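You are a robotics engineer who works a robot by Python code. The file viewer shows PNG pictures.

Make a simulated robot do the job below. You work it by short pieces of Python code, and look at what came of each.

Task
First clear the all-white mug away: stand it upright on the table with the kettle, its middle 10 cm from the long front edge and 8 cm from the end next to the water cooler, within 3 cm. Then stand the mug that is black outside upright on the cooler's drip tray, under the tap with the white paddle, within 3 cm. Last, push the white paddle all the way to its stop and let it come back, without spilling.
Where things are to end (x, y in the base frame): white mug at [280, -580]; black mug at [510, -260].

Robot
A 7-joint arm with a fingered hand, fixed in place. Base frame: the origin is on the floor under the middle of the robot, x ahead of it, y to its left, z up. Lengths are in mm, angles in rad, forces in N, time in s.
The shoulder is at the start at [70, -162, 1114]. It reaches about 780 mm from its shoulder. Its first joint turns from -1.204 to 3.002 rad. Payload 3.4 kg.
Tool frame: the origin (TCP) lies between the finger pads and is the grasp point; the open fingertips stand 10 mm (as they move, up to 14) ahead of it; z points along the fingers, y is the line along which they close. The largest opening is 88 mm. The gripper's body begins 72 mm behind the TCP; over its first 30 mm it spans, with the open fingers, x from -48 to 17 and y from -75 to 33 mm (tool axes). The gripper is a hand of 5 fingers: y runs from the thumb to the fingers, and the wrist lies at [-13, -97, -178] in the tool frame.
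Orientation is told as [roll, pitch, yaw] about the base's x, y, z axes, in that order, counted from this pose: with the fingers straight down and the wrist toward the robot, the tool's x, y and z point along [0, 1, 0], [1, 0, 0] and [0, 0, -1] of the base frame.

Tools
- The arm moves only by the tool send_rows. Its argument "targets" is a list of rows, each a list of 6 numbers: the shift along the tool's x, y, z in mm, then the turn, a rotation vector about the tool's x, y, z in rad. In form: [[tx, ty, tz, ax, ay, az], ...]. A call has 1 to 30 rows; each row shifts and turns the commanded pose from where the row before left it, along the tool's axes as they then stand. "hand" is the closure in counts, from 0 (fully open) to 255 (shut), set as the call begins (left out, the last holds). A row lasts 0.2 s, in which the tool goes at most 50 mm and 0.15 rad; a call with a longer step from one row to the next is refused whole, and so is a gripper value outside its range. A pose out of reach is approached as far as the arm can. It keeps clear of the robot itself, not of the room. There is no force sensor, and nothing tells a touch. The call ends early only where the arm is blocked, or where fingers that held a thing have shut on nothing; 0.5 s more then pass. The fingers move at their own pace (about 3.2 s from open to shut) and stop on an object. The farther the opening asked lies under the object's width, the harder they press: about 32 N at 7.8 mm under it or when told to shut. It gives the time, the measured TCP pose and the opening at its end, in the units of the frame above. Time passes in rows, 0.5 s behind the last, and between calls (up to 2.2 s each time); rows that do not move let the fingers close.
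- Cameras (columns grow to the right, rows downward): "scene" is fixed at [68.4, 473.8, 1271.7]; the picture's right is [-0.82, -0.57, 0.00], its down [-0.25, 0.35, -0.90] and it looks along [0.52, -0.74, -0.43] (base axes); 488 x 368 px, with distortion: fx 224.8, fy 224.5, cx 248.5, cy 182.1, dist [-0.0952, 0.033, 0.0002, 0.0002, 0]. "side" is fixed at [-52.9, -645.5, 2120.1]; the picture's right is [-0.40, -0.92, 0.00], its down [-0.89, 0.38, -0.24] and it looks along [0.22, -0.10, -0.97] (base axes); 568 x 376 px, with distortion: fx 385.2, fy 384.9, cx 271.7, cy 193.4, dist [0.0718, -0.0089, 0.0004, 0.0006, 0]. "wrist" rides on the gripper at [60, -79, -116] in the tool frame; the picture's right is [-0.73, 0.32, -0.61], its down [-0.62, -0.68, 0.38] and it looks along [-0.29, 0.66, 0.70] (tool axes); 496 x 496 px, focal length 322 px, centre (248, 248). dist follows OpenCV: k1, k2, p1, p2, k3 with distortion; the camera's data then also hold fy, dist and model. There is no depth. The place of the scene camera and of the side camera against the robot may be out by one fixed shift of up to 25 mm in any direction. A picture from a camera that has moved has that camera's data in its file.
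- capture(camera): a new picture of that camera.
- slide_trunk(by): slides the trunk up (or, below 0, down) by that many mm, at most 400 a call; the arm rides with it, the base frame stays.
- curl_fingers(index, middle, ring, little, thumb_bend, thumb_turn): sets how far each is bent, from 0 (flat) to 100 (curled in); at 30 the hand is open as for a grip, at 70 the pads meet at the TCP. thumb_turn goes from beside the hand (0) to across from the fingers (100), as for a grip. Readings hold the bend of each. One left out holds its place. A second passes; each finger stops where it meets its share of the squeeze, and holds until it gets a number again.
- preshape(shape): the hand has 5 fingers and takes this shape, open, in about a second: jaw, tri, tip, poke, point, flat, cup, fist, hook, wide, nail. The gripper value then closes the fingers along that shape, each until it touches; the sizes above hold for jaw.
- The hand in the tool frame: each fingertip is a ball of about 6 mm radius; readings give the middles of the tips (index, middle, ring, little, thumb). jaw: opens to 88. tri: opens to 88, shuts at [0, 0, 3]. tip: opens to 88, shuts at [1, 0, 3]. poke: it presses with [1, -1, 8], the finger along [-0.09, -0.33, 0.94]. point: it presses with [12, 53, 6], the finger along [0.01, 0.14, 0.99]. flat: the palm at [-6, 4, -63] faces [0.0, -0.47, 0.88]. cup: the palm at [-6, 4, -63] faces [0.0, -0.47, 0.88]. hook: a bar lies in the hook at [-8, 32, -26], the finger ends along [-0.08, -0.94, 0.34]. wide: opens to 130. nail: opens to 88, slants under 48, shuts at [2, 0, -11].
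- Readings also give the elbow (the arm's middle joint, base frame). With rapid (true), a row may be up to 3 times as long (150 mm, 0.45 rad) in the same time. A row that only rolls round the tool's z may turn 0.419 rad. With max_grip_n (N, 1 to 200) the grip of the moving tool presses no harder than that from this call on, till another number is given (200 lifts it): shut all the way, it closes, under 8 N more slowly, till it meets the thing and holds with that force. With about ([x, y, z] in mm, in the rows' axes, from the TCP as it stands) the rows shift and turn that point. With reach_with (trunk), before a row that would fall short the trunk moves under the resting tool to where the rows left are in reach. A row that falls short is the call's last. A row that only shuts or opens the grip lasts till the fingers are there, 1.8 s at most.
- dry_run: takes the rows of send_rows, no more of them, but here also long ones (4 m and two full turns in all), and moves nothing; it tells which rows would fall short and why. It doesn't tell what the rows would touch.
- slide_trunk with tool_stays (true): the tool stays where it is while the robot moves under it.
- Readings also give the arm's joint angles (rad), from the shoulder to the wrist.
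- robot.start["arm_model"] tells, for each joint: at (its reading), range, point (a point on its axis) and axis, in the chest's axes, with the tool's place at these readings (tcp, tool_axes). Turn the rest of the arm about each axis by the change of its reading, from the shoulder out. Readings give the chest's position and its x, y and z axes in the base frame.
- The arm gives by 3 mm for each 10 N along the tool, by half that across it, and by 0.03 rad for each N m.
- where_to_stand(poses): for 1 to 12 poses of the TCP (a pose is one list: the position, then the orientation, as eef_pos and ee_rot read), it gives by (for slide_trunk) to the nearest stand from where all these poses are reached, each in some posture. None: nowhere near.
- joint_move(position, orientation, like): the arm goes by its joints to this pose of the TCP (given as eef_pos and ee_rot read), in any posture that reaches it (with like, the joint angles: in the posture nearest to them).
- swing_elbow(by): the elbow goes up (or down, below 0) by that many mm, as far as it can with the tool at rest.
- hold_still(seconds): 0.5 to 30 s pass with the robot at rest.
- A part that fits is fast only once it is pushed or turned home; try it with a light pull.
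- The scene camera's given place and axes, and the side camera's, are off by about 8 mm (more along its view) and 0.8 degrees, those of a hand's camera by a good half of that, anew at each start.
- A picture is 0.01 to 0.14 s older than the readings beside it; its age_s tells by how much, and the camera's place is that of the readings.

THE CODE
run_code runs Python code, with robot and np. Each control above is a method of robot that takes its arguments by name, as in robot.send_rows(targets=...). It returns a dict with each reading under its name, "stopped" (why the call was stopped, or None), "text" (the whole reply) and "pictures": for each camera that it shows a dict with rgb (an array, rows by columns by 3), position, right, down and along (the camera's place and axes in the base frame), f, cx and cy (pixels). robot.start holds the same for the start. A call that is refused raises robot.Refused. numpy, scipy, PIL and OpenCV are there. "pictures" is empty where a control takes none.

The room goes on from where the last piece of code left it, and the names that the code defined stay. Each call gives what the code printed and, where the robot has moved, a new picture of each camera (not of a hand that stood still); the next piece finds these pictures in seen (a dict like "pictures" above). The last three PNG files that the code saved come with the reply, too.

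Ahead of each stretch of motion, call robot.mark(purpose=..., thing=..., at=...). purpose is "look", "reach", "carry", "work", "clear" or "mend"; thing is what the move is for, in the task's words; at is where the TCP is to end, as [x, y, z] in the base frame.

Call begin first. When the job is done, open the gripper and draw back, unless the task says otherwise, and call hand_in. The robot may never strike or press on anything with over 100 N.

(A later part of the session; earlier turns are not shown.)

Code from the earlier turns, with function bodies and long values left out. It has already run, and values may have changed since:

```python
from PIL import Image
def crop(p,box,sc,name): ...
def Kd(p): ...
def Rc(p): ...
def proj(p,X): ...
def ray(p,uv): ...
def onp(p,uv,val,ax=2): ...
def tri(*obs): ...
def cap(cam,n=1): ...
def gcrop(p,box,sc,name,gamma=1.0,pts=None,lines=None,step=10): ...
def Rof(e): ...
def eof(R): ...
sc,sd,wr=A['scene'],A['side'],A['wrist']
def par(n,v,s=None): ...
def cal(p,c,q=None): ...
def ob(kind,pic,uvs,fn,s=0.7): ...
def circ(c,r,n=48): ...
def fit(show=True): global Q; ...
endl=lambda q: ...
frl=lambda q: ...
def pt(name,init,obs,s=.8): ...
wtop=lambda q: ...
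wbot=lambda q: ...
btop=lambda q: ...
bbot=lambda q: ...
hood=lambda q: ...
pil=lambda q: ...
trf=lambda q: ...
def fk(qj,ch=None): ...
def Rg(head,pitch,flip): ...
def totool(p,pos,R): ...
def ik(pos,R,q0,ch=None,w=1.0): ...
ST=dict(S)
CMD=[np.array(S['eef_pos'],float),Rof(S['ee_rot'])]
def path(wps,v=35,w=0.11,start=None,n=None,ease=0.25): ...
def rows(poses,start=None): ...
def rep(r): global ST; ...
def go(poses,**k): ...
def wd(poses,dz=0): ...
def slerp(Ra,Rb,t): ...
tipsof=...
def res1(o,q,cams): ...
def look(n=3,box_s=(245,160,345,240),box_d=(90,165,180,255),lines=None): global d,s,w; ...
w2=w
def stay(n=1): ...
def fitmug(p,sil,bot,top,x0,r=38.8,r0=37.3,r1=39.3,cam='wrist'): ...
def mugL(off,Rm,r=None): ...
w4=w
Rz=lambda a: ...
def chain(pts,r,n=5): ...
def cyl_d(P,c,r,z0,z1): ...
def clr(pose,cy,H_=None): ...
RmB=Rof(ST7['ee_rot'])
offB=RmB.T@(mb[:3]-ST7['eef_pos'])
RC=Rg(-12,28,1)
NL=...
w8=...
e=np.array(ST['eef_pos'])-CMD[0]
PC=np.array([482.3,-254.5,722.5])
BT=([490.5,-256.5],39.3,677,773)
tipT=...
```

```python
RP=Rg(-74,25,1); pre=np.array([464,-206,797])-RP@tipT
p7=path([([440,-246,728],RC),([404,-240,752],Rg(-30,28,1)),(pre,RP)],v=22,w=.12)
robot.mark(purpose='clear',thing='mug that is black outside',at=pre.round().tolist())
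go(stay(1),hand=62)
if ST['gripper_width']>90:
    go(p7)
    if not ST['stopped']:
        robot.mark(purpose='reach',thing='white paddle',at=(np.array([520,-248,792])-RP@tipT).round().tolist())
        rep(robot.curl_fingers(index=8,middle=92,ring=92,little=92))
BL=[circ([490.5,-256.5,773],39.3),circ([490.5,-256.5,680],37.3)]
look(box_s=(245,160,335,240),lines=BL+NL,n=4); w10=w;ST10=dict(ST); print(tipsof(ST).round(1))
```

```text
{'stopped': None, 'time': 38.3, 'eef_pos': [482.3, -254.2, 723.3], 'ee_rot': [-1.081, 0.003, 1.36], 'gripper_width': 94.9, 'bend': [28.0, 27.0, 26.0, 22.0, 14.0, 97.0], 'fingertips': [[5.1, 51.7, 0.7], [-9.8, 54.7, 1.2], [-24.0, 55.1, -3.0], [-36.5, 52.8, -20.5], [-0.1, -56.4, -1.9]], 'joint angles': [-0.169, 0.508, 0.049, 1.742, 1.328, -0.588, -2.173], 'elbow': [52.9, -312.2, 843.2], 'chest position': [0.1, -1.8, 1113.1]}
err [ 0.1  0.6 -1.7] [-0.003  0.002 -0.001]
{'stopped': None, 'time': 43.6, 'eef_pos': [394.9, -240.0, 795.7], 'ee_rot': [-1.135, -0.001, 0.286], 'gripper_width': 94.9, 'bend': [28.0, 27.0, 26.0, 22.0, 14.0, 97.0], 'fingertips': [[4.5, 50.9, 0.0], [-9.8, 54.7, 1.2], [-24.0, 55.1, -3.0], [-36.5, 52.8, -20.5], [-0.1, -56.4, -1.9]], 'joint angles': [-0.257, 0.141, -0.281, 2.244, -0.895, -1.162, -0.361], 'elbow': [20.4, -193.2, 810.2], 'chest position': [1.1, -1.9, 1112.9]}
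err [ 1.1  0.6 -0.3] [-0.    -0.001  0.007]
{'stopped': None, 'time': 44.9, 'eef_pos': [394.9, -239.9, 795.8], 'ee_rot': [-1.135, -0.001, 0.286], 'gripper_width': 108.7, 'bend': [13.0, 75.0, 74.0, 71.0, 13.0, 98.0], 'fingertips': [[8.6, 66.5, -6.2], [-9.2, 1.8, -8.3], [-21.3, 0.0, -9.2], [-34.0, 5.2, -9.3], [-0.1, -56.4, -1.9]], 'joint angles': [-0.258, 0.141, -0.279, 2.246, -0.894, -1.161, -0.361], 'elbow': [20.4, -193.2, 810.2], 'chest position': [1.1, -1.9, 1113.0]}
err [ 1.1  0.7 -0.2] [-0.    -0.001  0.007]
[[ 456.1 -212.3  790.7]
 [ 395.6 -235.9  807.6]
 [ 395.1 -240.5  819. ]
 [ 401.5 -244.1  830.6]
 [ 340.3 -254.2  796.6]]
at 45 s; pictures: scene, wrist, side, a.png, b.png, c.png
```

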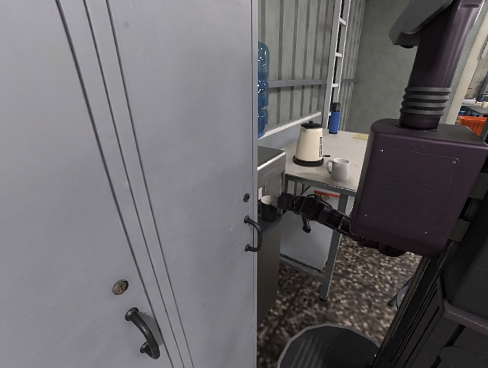

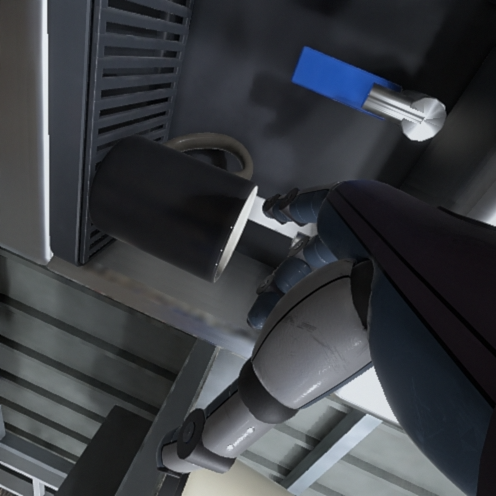

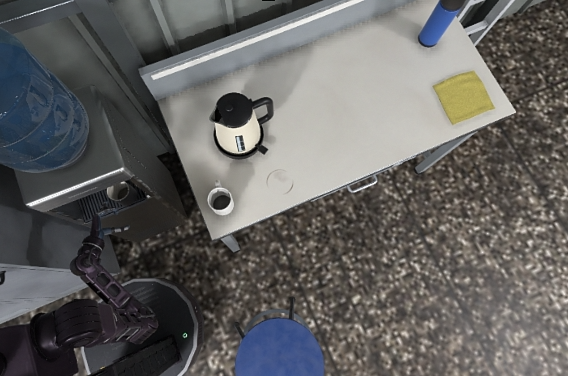

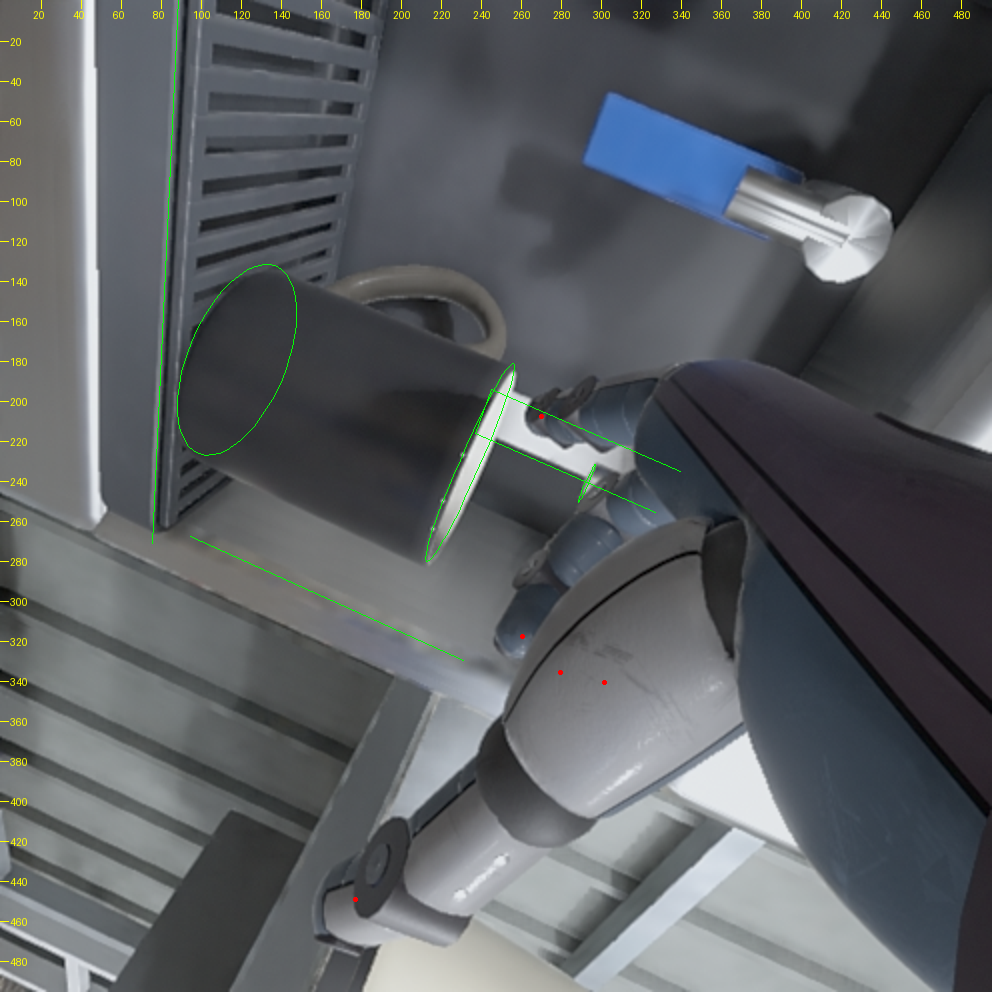

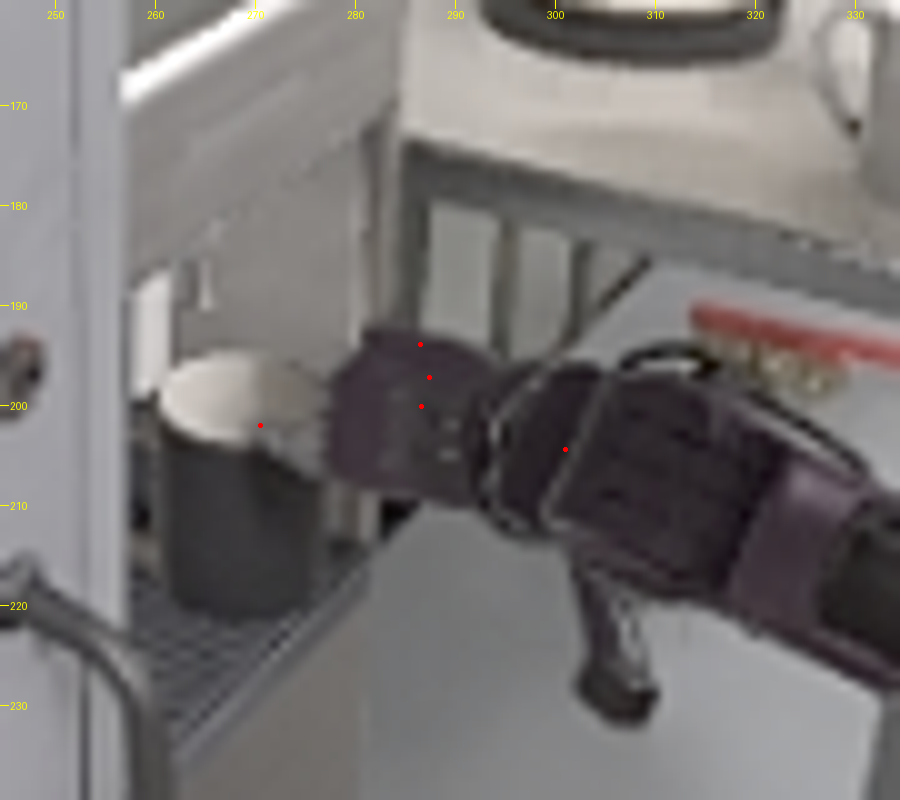

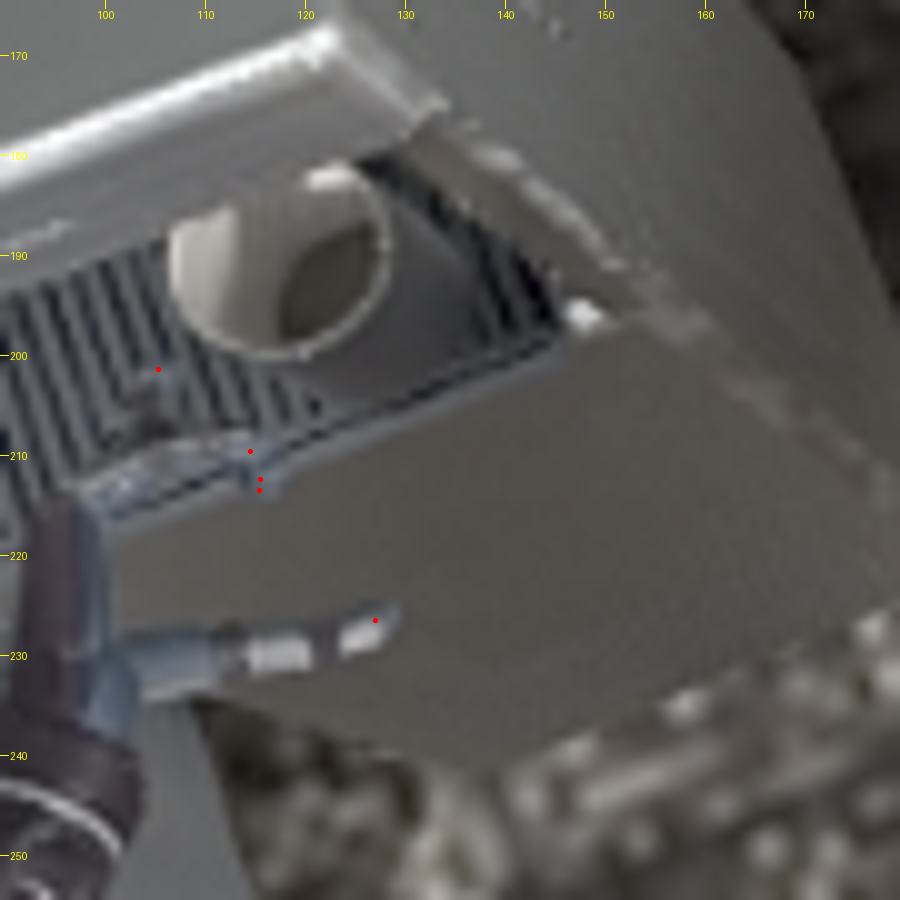

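```python
r=robot.dry_run(targets=[[0]*6]); print(r['text'])
T=np.array(r['fingertips at the last pose, as now bent (base frame)'])
w=cap('wrist',5);s=cap('scene',5);d=cap('side',6)
gcrop(cal(w,'wrist'),(190,20,460,350),3,'a.png',0.65,pts=T,step=20)
gcrop(cal(s,'scene'),(255,180,300,220),20,'b.png',0.7,pts=T,step=5)
gcrop(cal(d,'side'),(88,185,133,235),18,'c.png',0.6,pts=T,step=5)
cw=cal(w,'wrist');cw2=cal(w2,'wrist');cw4=cal(w4,'wrist')
print('blue paddle corners',tri((cw,(304,45)),(cw2,(411,111)),(cw4,(395,117))),tri((cw,(290.5,79)),(cw2,(396,143)),(cw4,(381,148))))
print('blue spout',onp(cw,(366,96),511.4,0),onp(cw,(423,118),511.4,0),onp(cw,(401,86),533,0),onp(cw,(383,118),533,0))
```

```text
every row is in reach
fingertips at the last pose, as now bent (base frame): [[456.0, -213.0, 790.0], [395.0, -236.0, 806.0], [395.0, -242.0, 818.0], [401.0, -244.0, 829.0], [340.0, -254.0, 795.0]]
blue paddle corners (array([ 535.8, -133.1,  766.5]), [1.2, 0.6, 0.7]) (array([ 535.8, -153.9,  765.7]), [1.5, 0.9, 0.7])
blue spout [ 511.4        -145.63949589  815.97753044] [ 511.4        -144.7765766   852.07531817] [ 533.         -134.09739288  834.98441513] [ 533.         -154.5999422   834.78531327]
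at 45 s; pictures: scene, wrist, side, a.png, b.png, c.png
```

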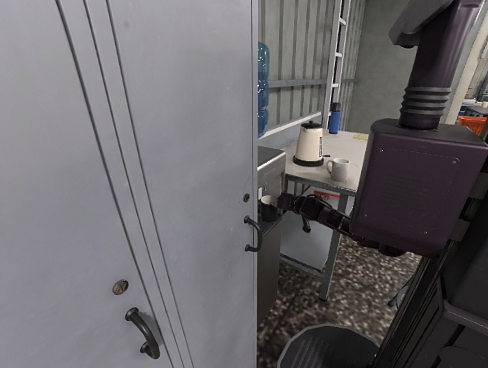

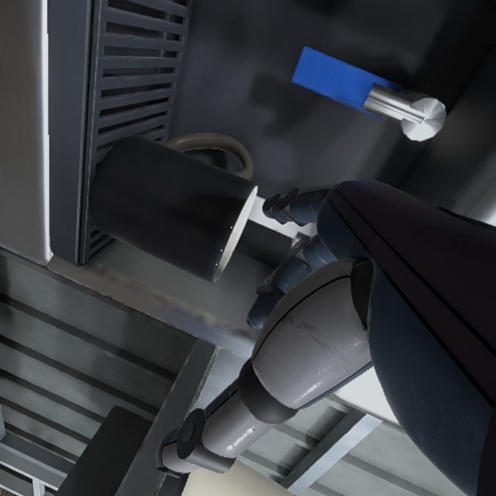

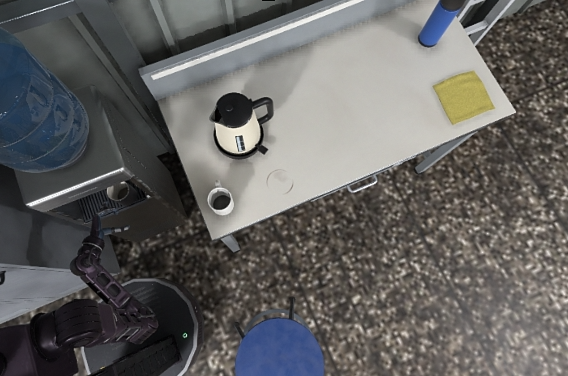

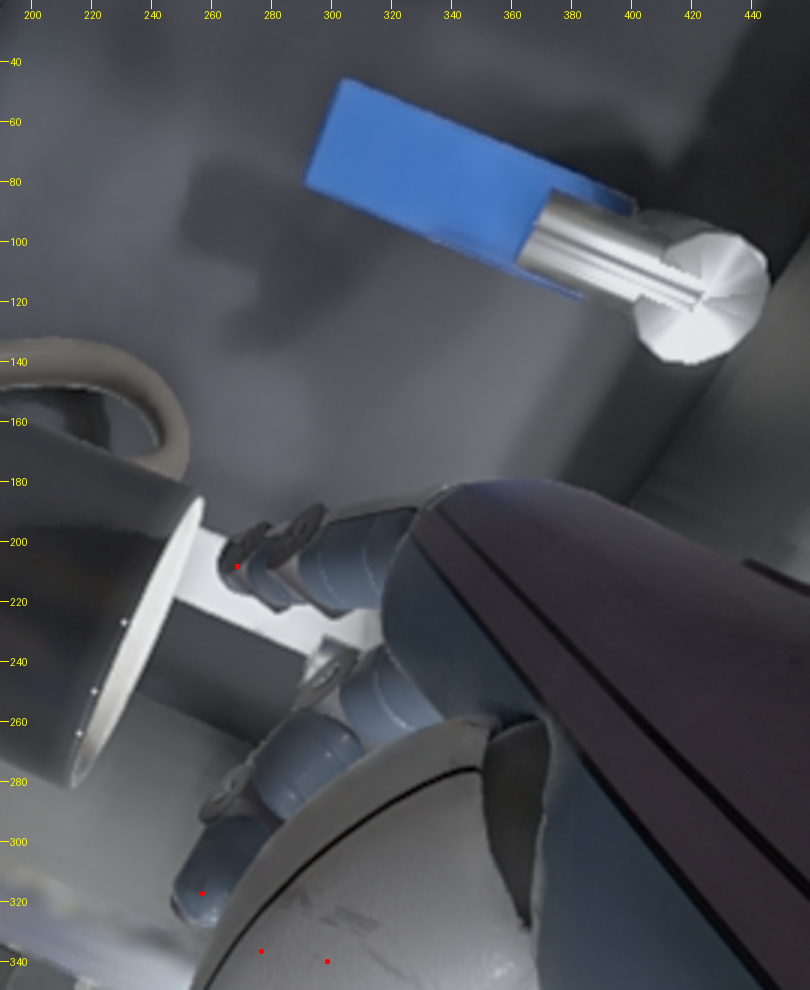

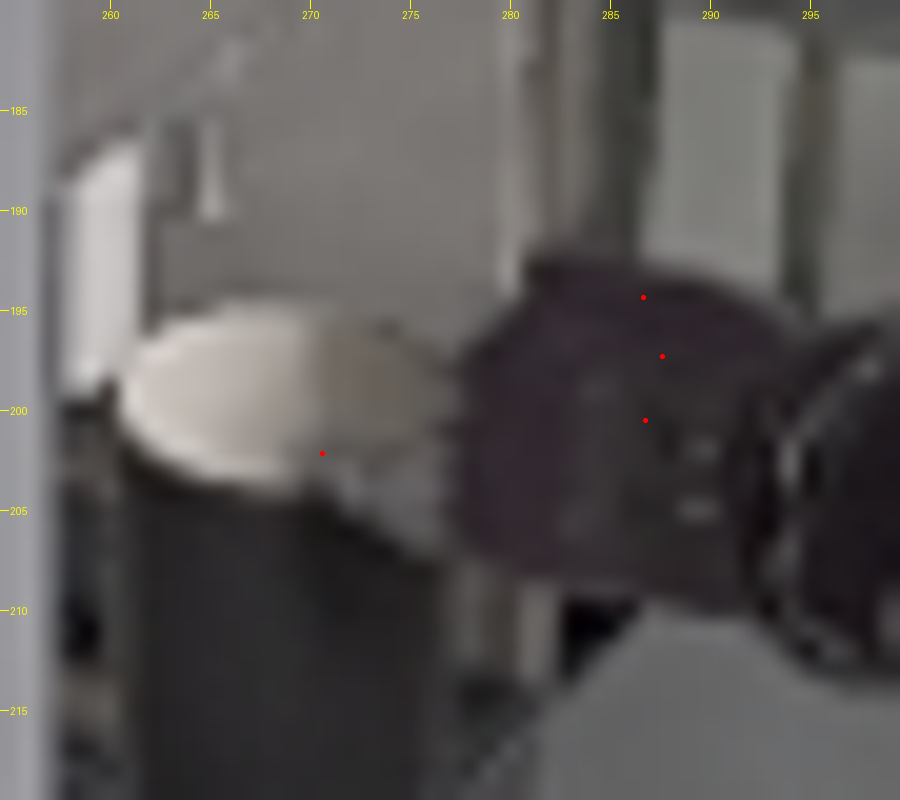

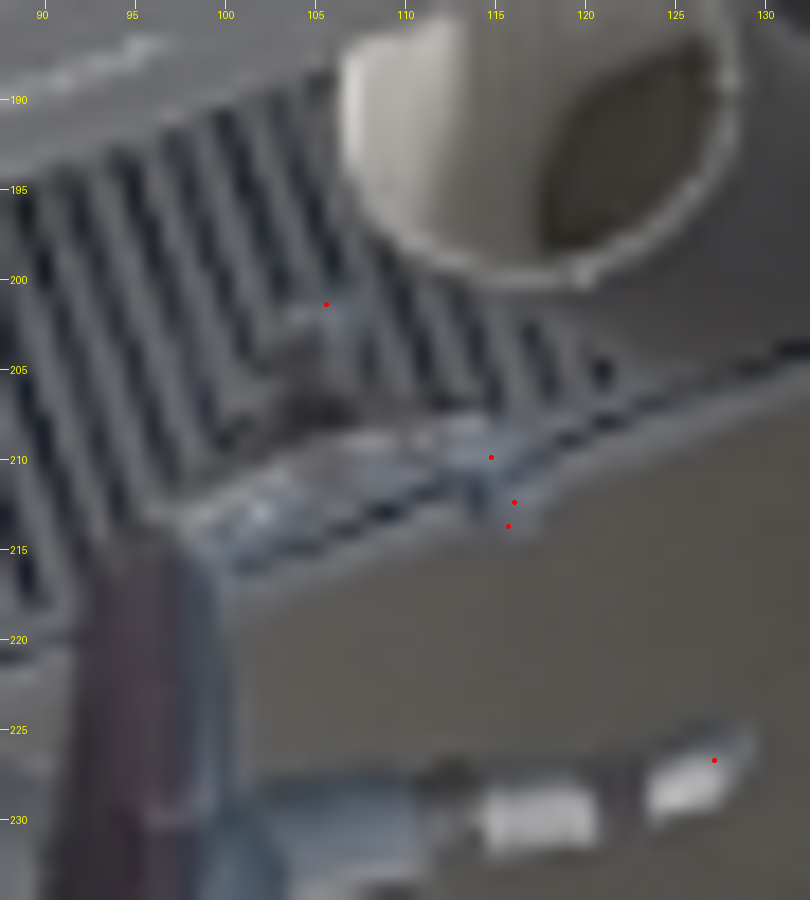

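```python
tip0=tipsof(ST)[0]; c0=CMD[0].copy()
go(path([(c0+np.array([520,-247.5,791])-tip0,RP)],n=7,ease=.35))
look(box_s=(245,170,305,230),lines=BL+NL,n=4); w11=w;ST11=dict(ST); print(tipsof(ST).round(1))
gcrop(cal(w,'wrist'),(190,130,360,330),5,'c.png',0.7,pts=tipsof(ST),lines=NL)
```

```text
{'stopped': None, 'time': 46.9, 'eef_pos': [458.8, -275.1, 796.2], 'ee_rot': [-1.133, -0.001, 0.277], 'gripper_width': 113.5, 'bend': [8.0, 92.0, 92.0, 87.0, 13.0, 97.0], 'fingertips': [[7.7, 72.0, -11.4], [-7.9, -10.5, -36.6], [-21.3, -14.3, -40.5], [-28.3, -14.5, -34.6], [-0.1, -56.4, -1.9]], 'joint angles': [-0.054, 0.225, -0.218, 2.065, -0.735, -1.155, -0.36], 'elbow': [83.3, -226.0, 810.2], 'chest position': [-0.6, -1.3, 1114.0]}
err [ 1.1  0.7 -0.1] [ 0.002 -0.001 -0.002]
[[ 524.3 -242.3  794.1]
 [ 440.5 -249.3  818.9]
 [ 437.4 -252.4  832.6]
 [ 439.5 -260.5  836.5]
 [ 404.1 -288.9  797. ]]
at 47 s; pictures: scene, wrist, side, a.png, b.png, c.png
```

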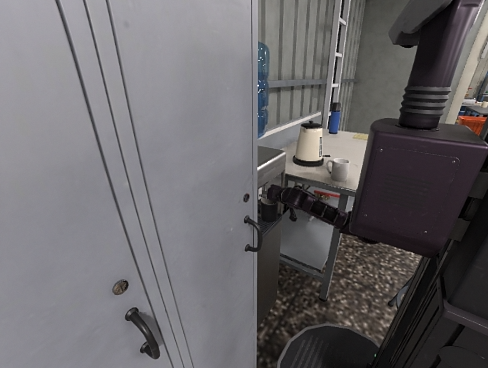

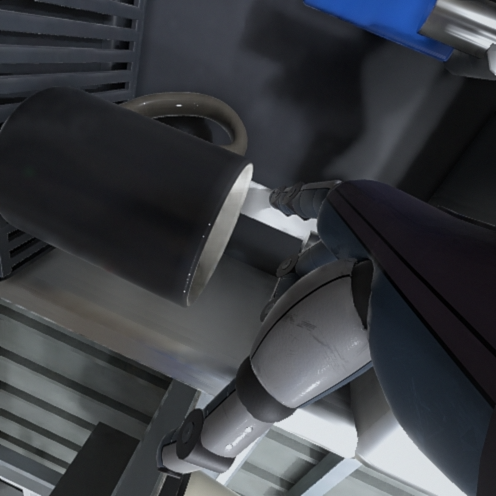

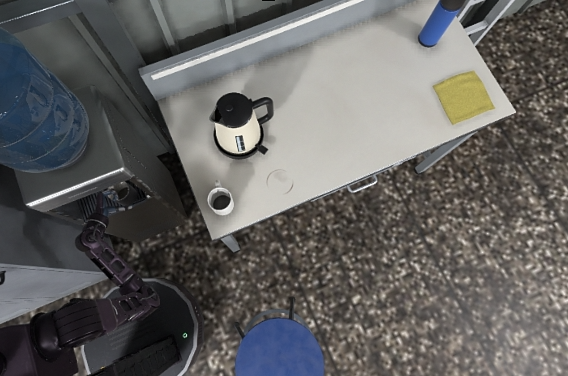

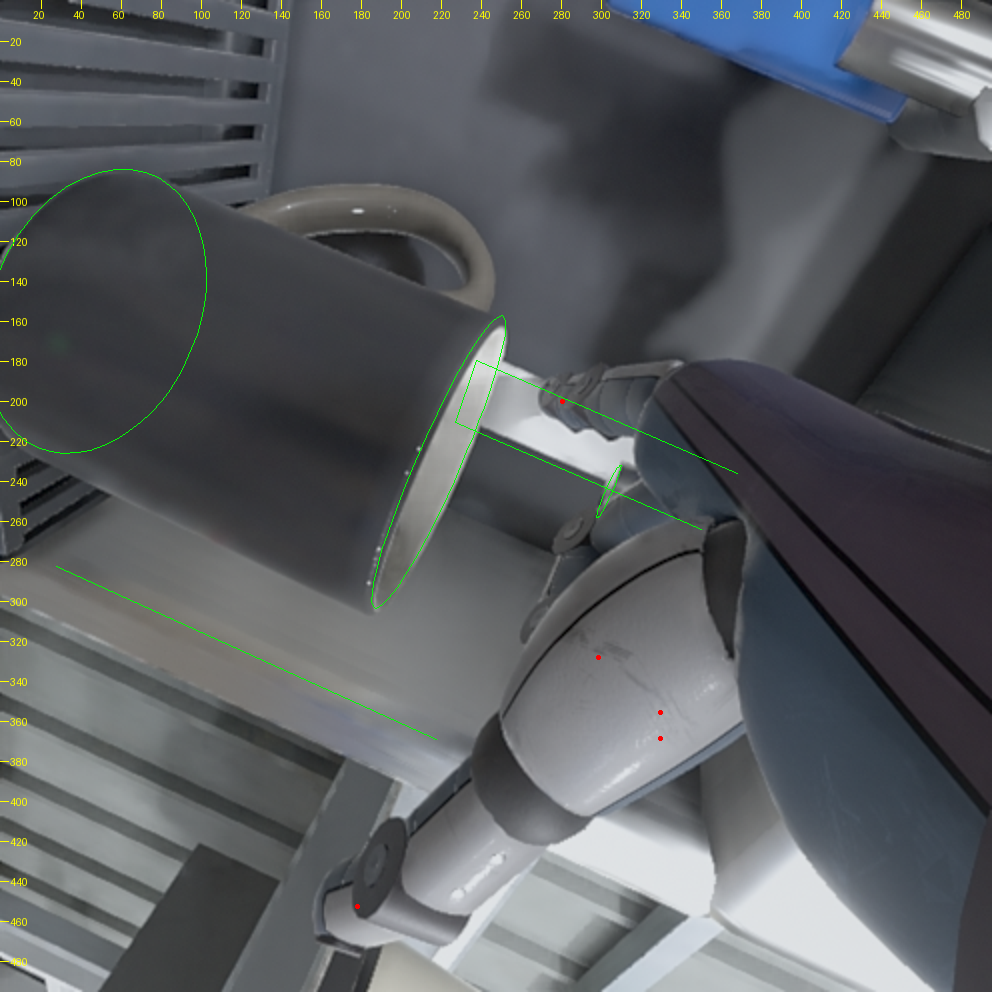

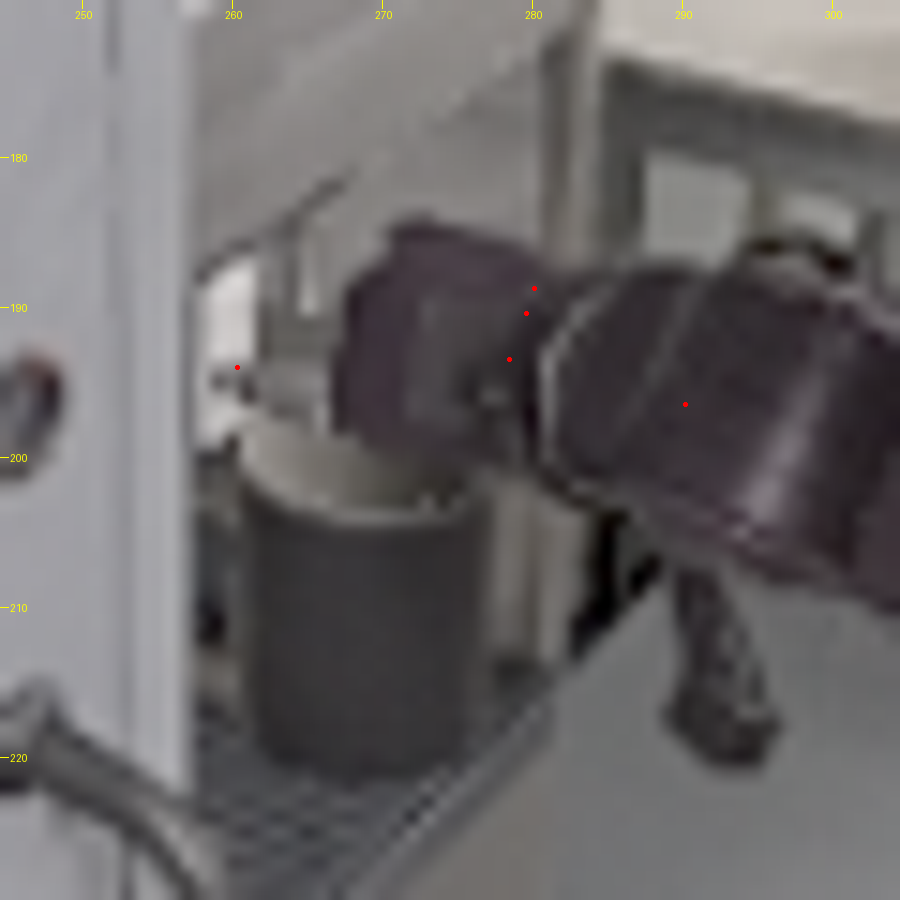

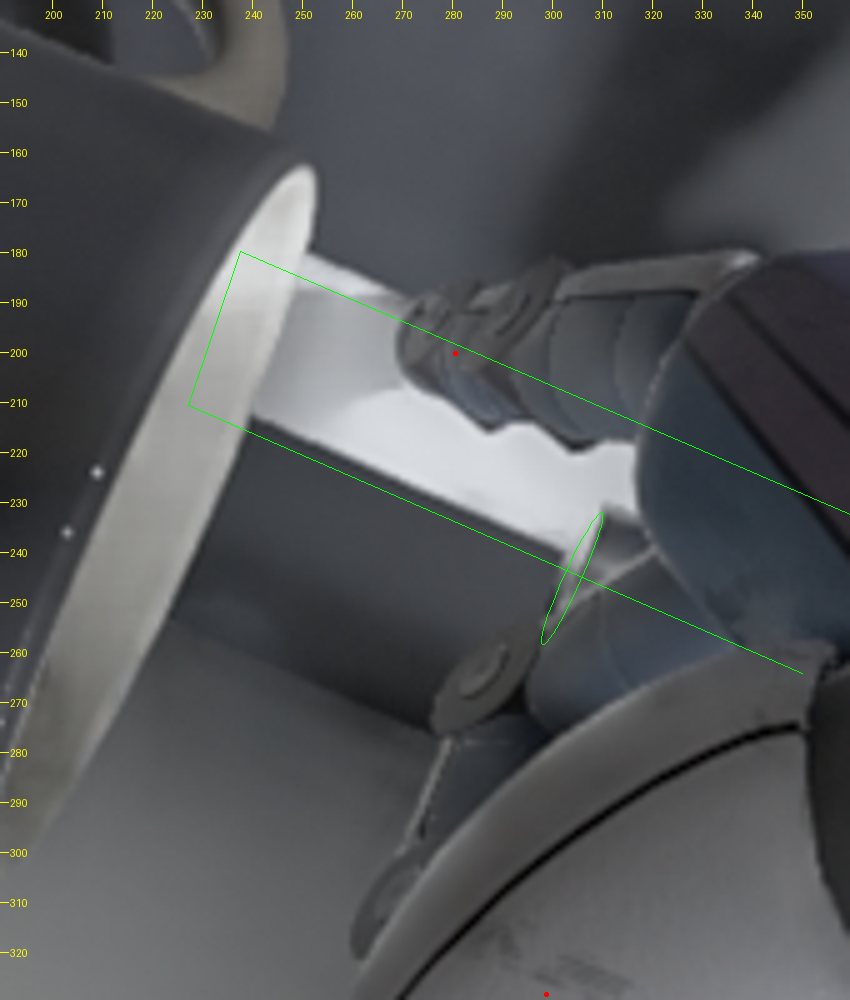

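```python
from scipy.ndimage import map_coordinates
import time
TH=np.arange(-0.1,0.6,0.005); SS=np.linspace(42,60,12)
def theta(p):
    c=cal(p,'wrist'); g=np.asarray(p['rgb']).astype(float).mean(2)
    t,ss=np.meshgrid(TH,SS,indexing='ij'); x=537+ss*np.sin(t)-3*np.cos(t); z=838-ss*np.cos(t)-3*np.sin(t); v=[]
    for y in (-265.5,-267.5):
        uv=proj(c,np.c_[x.ravel(),np.full(x.size,y),z.ravel()]); v.append(map_coordinates(g,[uv[:,1],uv[:,0]],order=1).reshape(x.shape).mean(1))
    sc_=v[0]-v[1]; i=sc_.argmax(); return round(TH[i],3),round(sc_[i],1)
t0=time.time();print(theta(w11),theta(seen['wrist']),theta(w10),time.time()-t0)
tip0=tipsof(ST)[0]; c0=CMD[0].copy(); at=lambda *t:(c0+np.array(t,float)-tip0,RP)
push=[at(524,-246.5,792.5),at(525,-251,791),at(529,-252,790.5),at(535,-252,790.5),at(541,-252,791),at(546,-252,791.5)]
print(robot.dry_run(targets=rows(push+[at(558,-252,793),at(520,-248,792),at(400,-215,800)]))['text'])
```

```text
(np.float64(0.05), np.float64(147.0)) (np.float64(0.05), np.float64(155.5)) (np.float64(0.035), np.float64(151.3)) 0.020171165466308594
every row is in reach
fingertips at the last pose, as now bent (base frame): [[399.0, -216.0, 798.0], [315.0, -222.0, 824.0], [313.0, -225.0, 837.0], [315.0, -234.0, 841.0], [280.0, -262.0, 802.0]]
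at 47 s; pictures: scene, wrist, side
```

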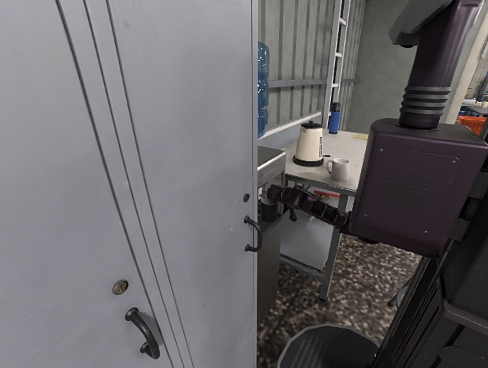

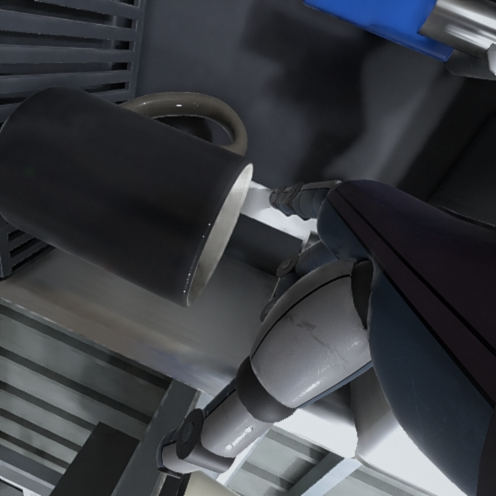

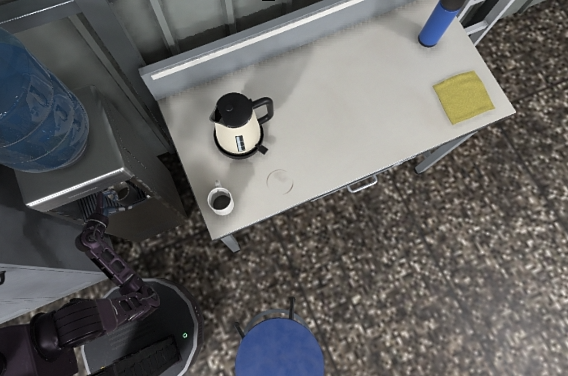

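```python
robot.mark(purpose='work',thing='white paddle',at=at(552,-252,792)[0].round().tolist())
push=[at(524,-246.5,792.5),at(526,-251,791),at(532,-252,790.5),at(540,-252,791),at(548,-252,791.5)]
LOG=[]
def step(ps,xc):
    r=go(ps); p=r['pictures'].get('wrist') or robot.capture(camera='wrist')['pictures']['wrist']
    th=theta(p); tp=tipsof(r)[0]; LOG.append((xc,th,tp,p,r)); print('>>',xc,th,tp.round(1)); return th[0],xc-tp[0]
try:
    xc=548; th,lag=step(push,xc)
    while xc<558 and lag<10:
        xc+=5; th2,lag=step([at(xc,-252,792)],xc)
        if th2-th<0.03: break
        th=th2
finally:
    go([at(541,-252,791.5),at(532,-251,791.5),at(526,-247,792)])
look(box_s=(245,170,305,230),lines=BL+NL,n=4); print('after',theta(w))
ims=[np.asarray(p['rgb'])[140:320,190:350].astype(np.uint8) for p in [w11]+[l[3] for l in LOG]+[w]]
while len(ims)<6: ims.append(ims[0]*0)
Image.fromarray(np.vstack([np.hstack(ims[:3]),np.hstack(ims[3:])])).resize((1440,1080),Image.BICUBIC).save('a.png')
```

```text
{'stopped': None, 'time': 48.4, 'eef_pos': [478.7, -284.6, 792.1], 'ee_rot': [-1.134, 0.005, 0.287], 'gripper_width': 114.1, 'bend': [8.0, 92.0, 92.0, 92.0, 13.0, 97.0], 'fingertips': [[9.5, 73.2, -11.9], [-7.9, -10.5, -36.6], [-20.0, -12.5, -40.7], [-28.8, -13.6, -45.4], [-0.1, -56.4, -1.9]], 'joint angles': [0.003, 0.241, -0.202, 1.99, -0.691, -1.126, -0.365], 'elbow': [100.1, -230.5, 811.5], 'chest position': [-0.8, -2.1, 1114.0]}
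err [-2.7  0.9 -1.6] [-0.001  0.005  0.008]
>> 548 (np.float64(0.385), np.float64(135.9)) [ 544.7 -249.7  788.2]
{'stopped': None, 'time': 50.2, 'eef_pos': [482.7, -285.3, 792.8], 'ee_rot': [-1.133, 0.009, 0.289], 'gripper_width': 110.0, 'bend': [14.0, 92.0, 92.0, 92.0, 13.0, 97.0], 'fingertips': [[8.9, 67.5, -8.8], [-8.1, -12.1, -37.1], [-20.0, -12.5, -40.7], [-28.8, -13.6, -45.4], [-0.1, -56.4, -1.9]], 'joint angles': [0.017, 0.241, -0.204, 1.972, -0.686, -1.122, -0.368], 'elbow': [102.3, -230.9, 811.5], 'chest position': [-3.0, -1.6, 1114.1]}
err [-3.7  0.2 -1.4] [-0.001  0.009  0.01 ]
>> 553 (np.float64(0.4), np.float64(74.8)) [ 544.  -254.8  787.9]
{'stopped': None, 'time': 52.3, 'eef_pos': [460.6, -280.9, 794.1], 'ee_rot': [-1.136, 0.001, 0.277], 'gripper_width': 122.6, 'bend': [0.0, 92.0, 92.0, 92.0, 13.0, 97.0], 'fingertips': [[8.7, 79.8, -20.8], [-7.8, -11.2, -34.8], [-20.0, -12.5, -40.7], [-28.8, -13.6, -45.4], [-0.1, -56.4, -1.9]], 'joint angles': [-0.056, 0.232, -0.206, 2.056, -0.724, -1.141, -0.361], 'elbow': [82.2, -224.8, 811.7], 'chest position': [-0.0, -0.6, 1113.9]}
err [ 1.2 -0.4 -0.1] [-0.002  0.001 -0.002]
after (np.float64(0.035), np.float64(167.5))
at 52 s; pictures: scene, wrist, side, b.png, c.png, a.png
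```

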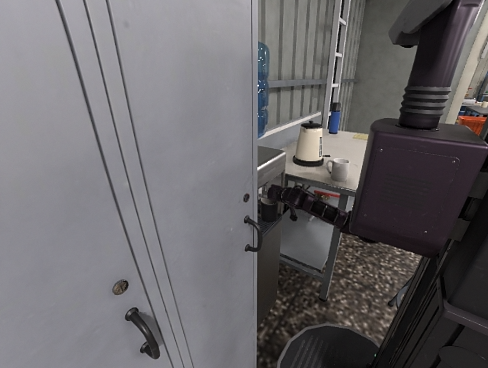

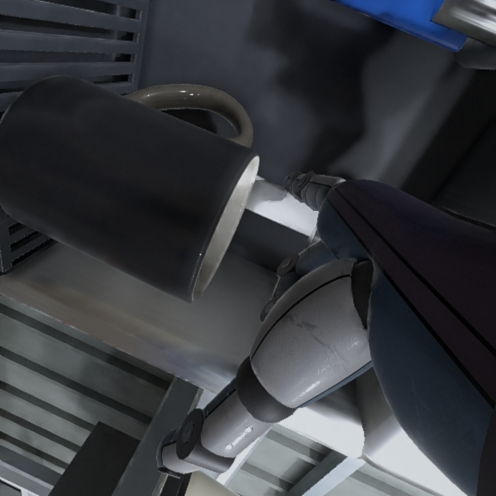

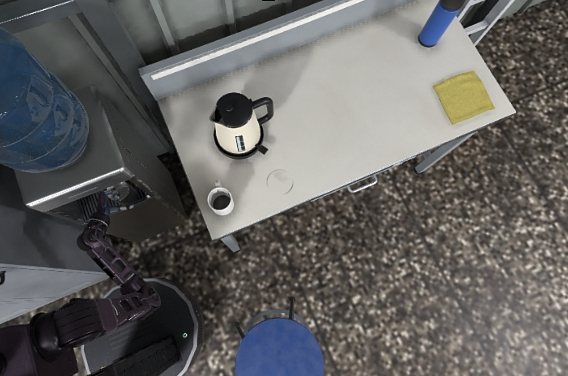

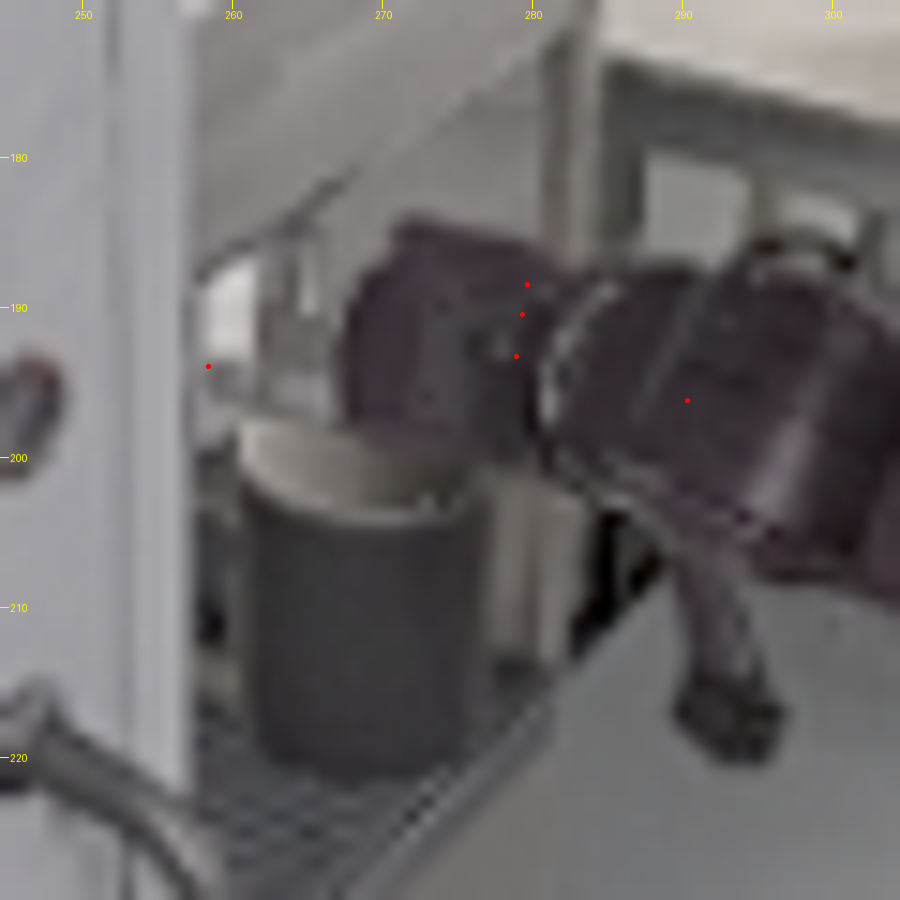

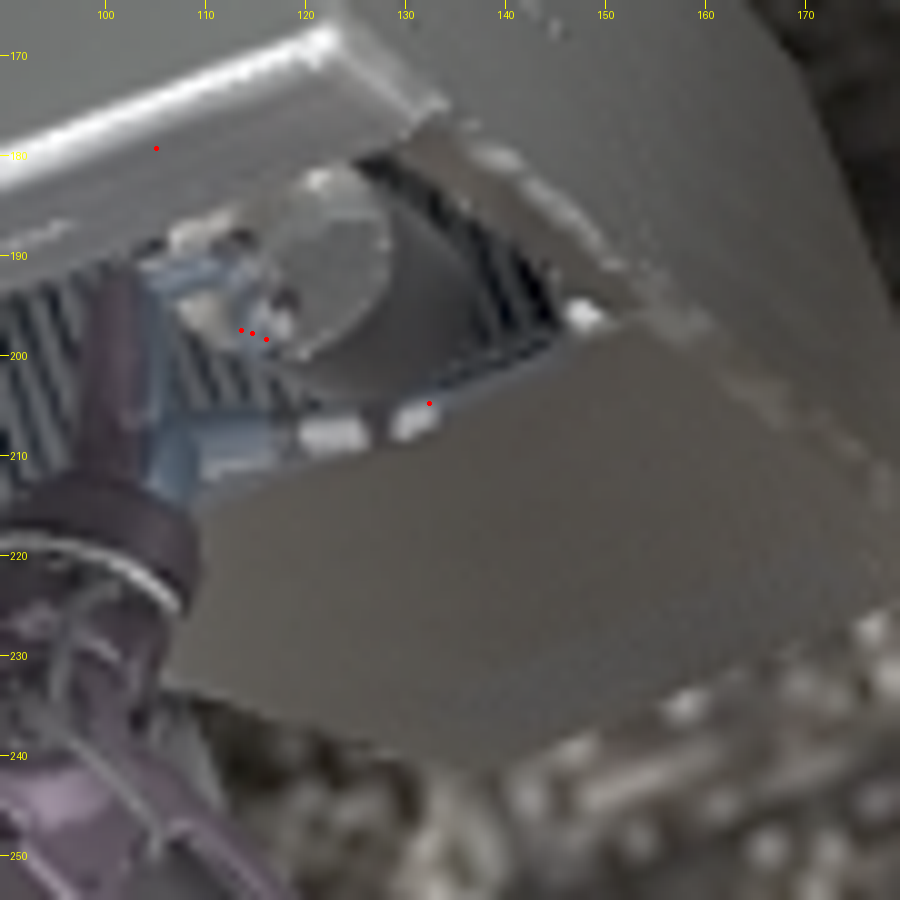

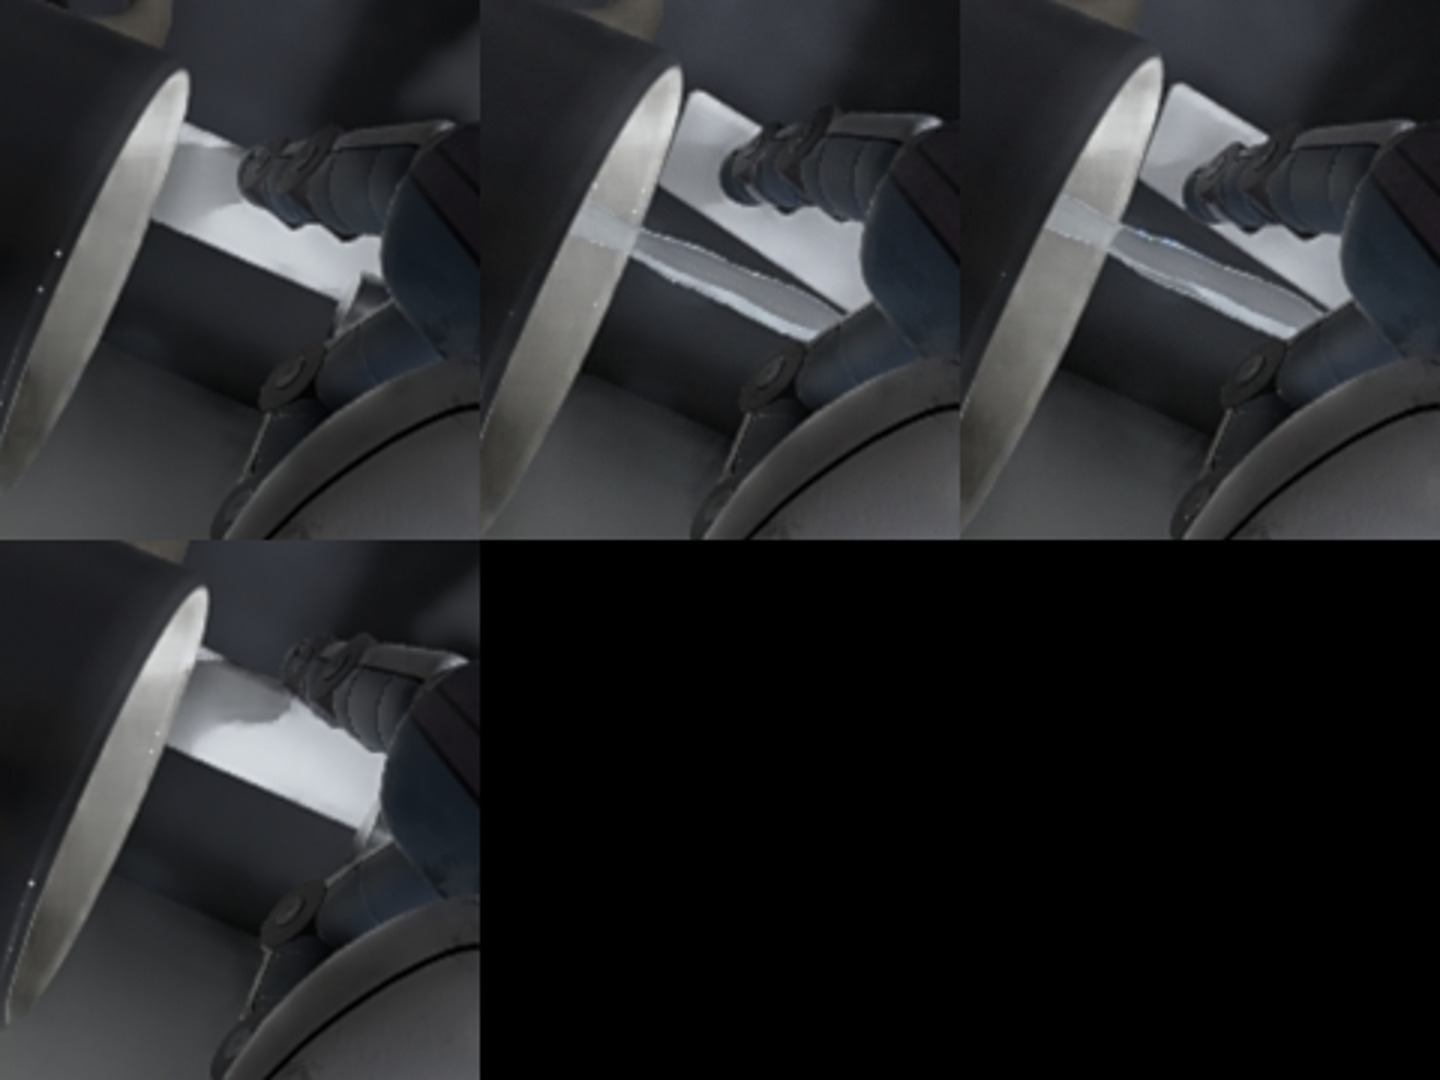

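```python
end=CMD[0]+[-105,35,-8]
pz=path([(CMD[0]+[-45,18,2],RP),(end,RP)],n=7,ease=.35)
t=robot.dry_run(targets=rows(pz))['text']; print(t,wd(pz))
if t.startswith('every'):
    robot.mark(purpose='clear',thing='white paddle',at=end.round().tolist())
    go(pz)
    look(box_s=(245,130,365,240),box_d=(70,140,260,270),lines=BL,n=5)
    csd=cal(d,'side'); print('white',onp(csd,(218.7,198.5),895),'black',onp(csd,(117.5,190),773),'table corner',onp(csd,(211.5,239.5),799),'paddle',theta(w))
```

```text
every row is in reach
fingertips at the last pose, as now bent (base frame): [[426.0, -204.0, 785.0], [336.0, -220.0, 807.0], [335.0, -222.0, 820.0], [334.0, -221.0, 830.0], [300.0, -259.0, 786.0]] [340, 329, 314, 301, 291, 286, 285]
{'stopped': None, 'time': 54.5, 'eef_pos': [353.9, -244.6, 785.7], 'ee_rot': [-1.136, 0.001, 0.277], 'gripper_width': 121.9, 'bend': [0.0, 92.0, 92.0, 92.0, 13.0, 97.0], 'fingertips': [[6.6, 80.5, -19.0], [-7.8, -11.2, -34.8], [-20.0, -12.5, -40.7], [-28.8, -13.6, -45.4], [-0.1, -56.4, -1.9]], 'joint angles': [-0.391, 0.19, -0.302, 2.302, -0.96, -1.15, -0.262], 'elbow': [-21.3, -213.3, 822.8], 'chest position': [0.0, -2.7, 1114.1]}
err [-0.5  0.9 -0.5] [-0.002  0.001 -0.002]
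white [ 281.04146918 -580.72938058  895.        ] black [ 485.82141453 -258.30719777  773.        ] table corner [ 182.86246371 -501.78223054  799.        ] paddle (np.float64(0.0), np.float64(143.7))
at 55 s; pictures: scene, wrist, side, a.png, b.png, c.png
```

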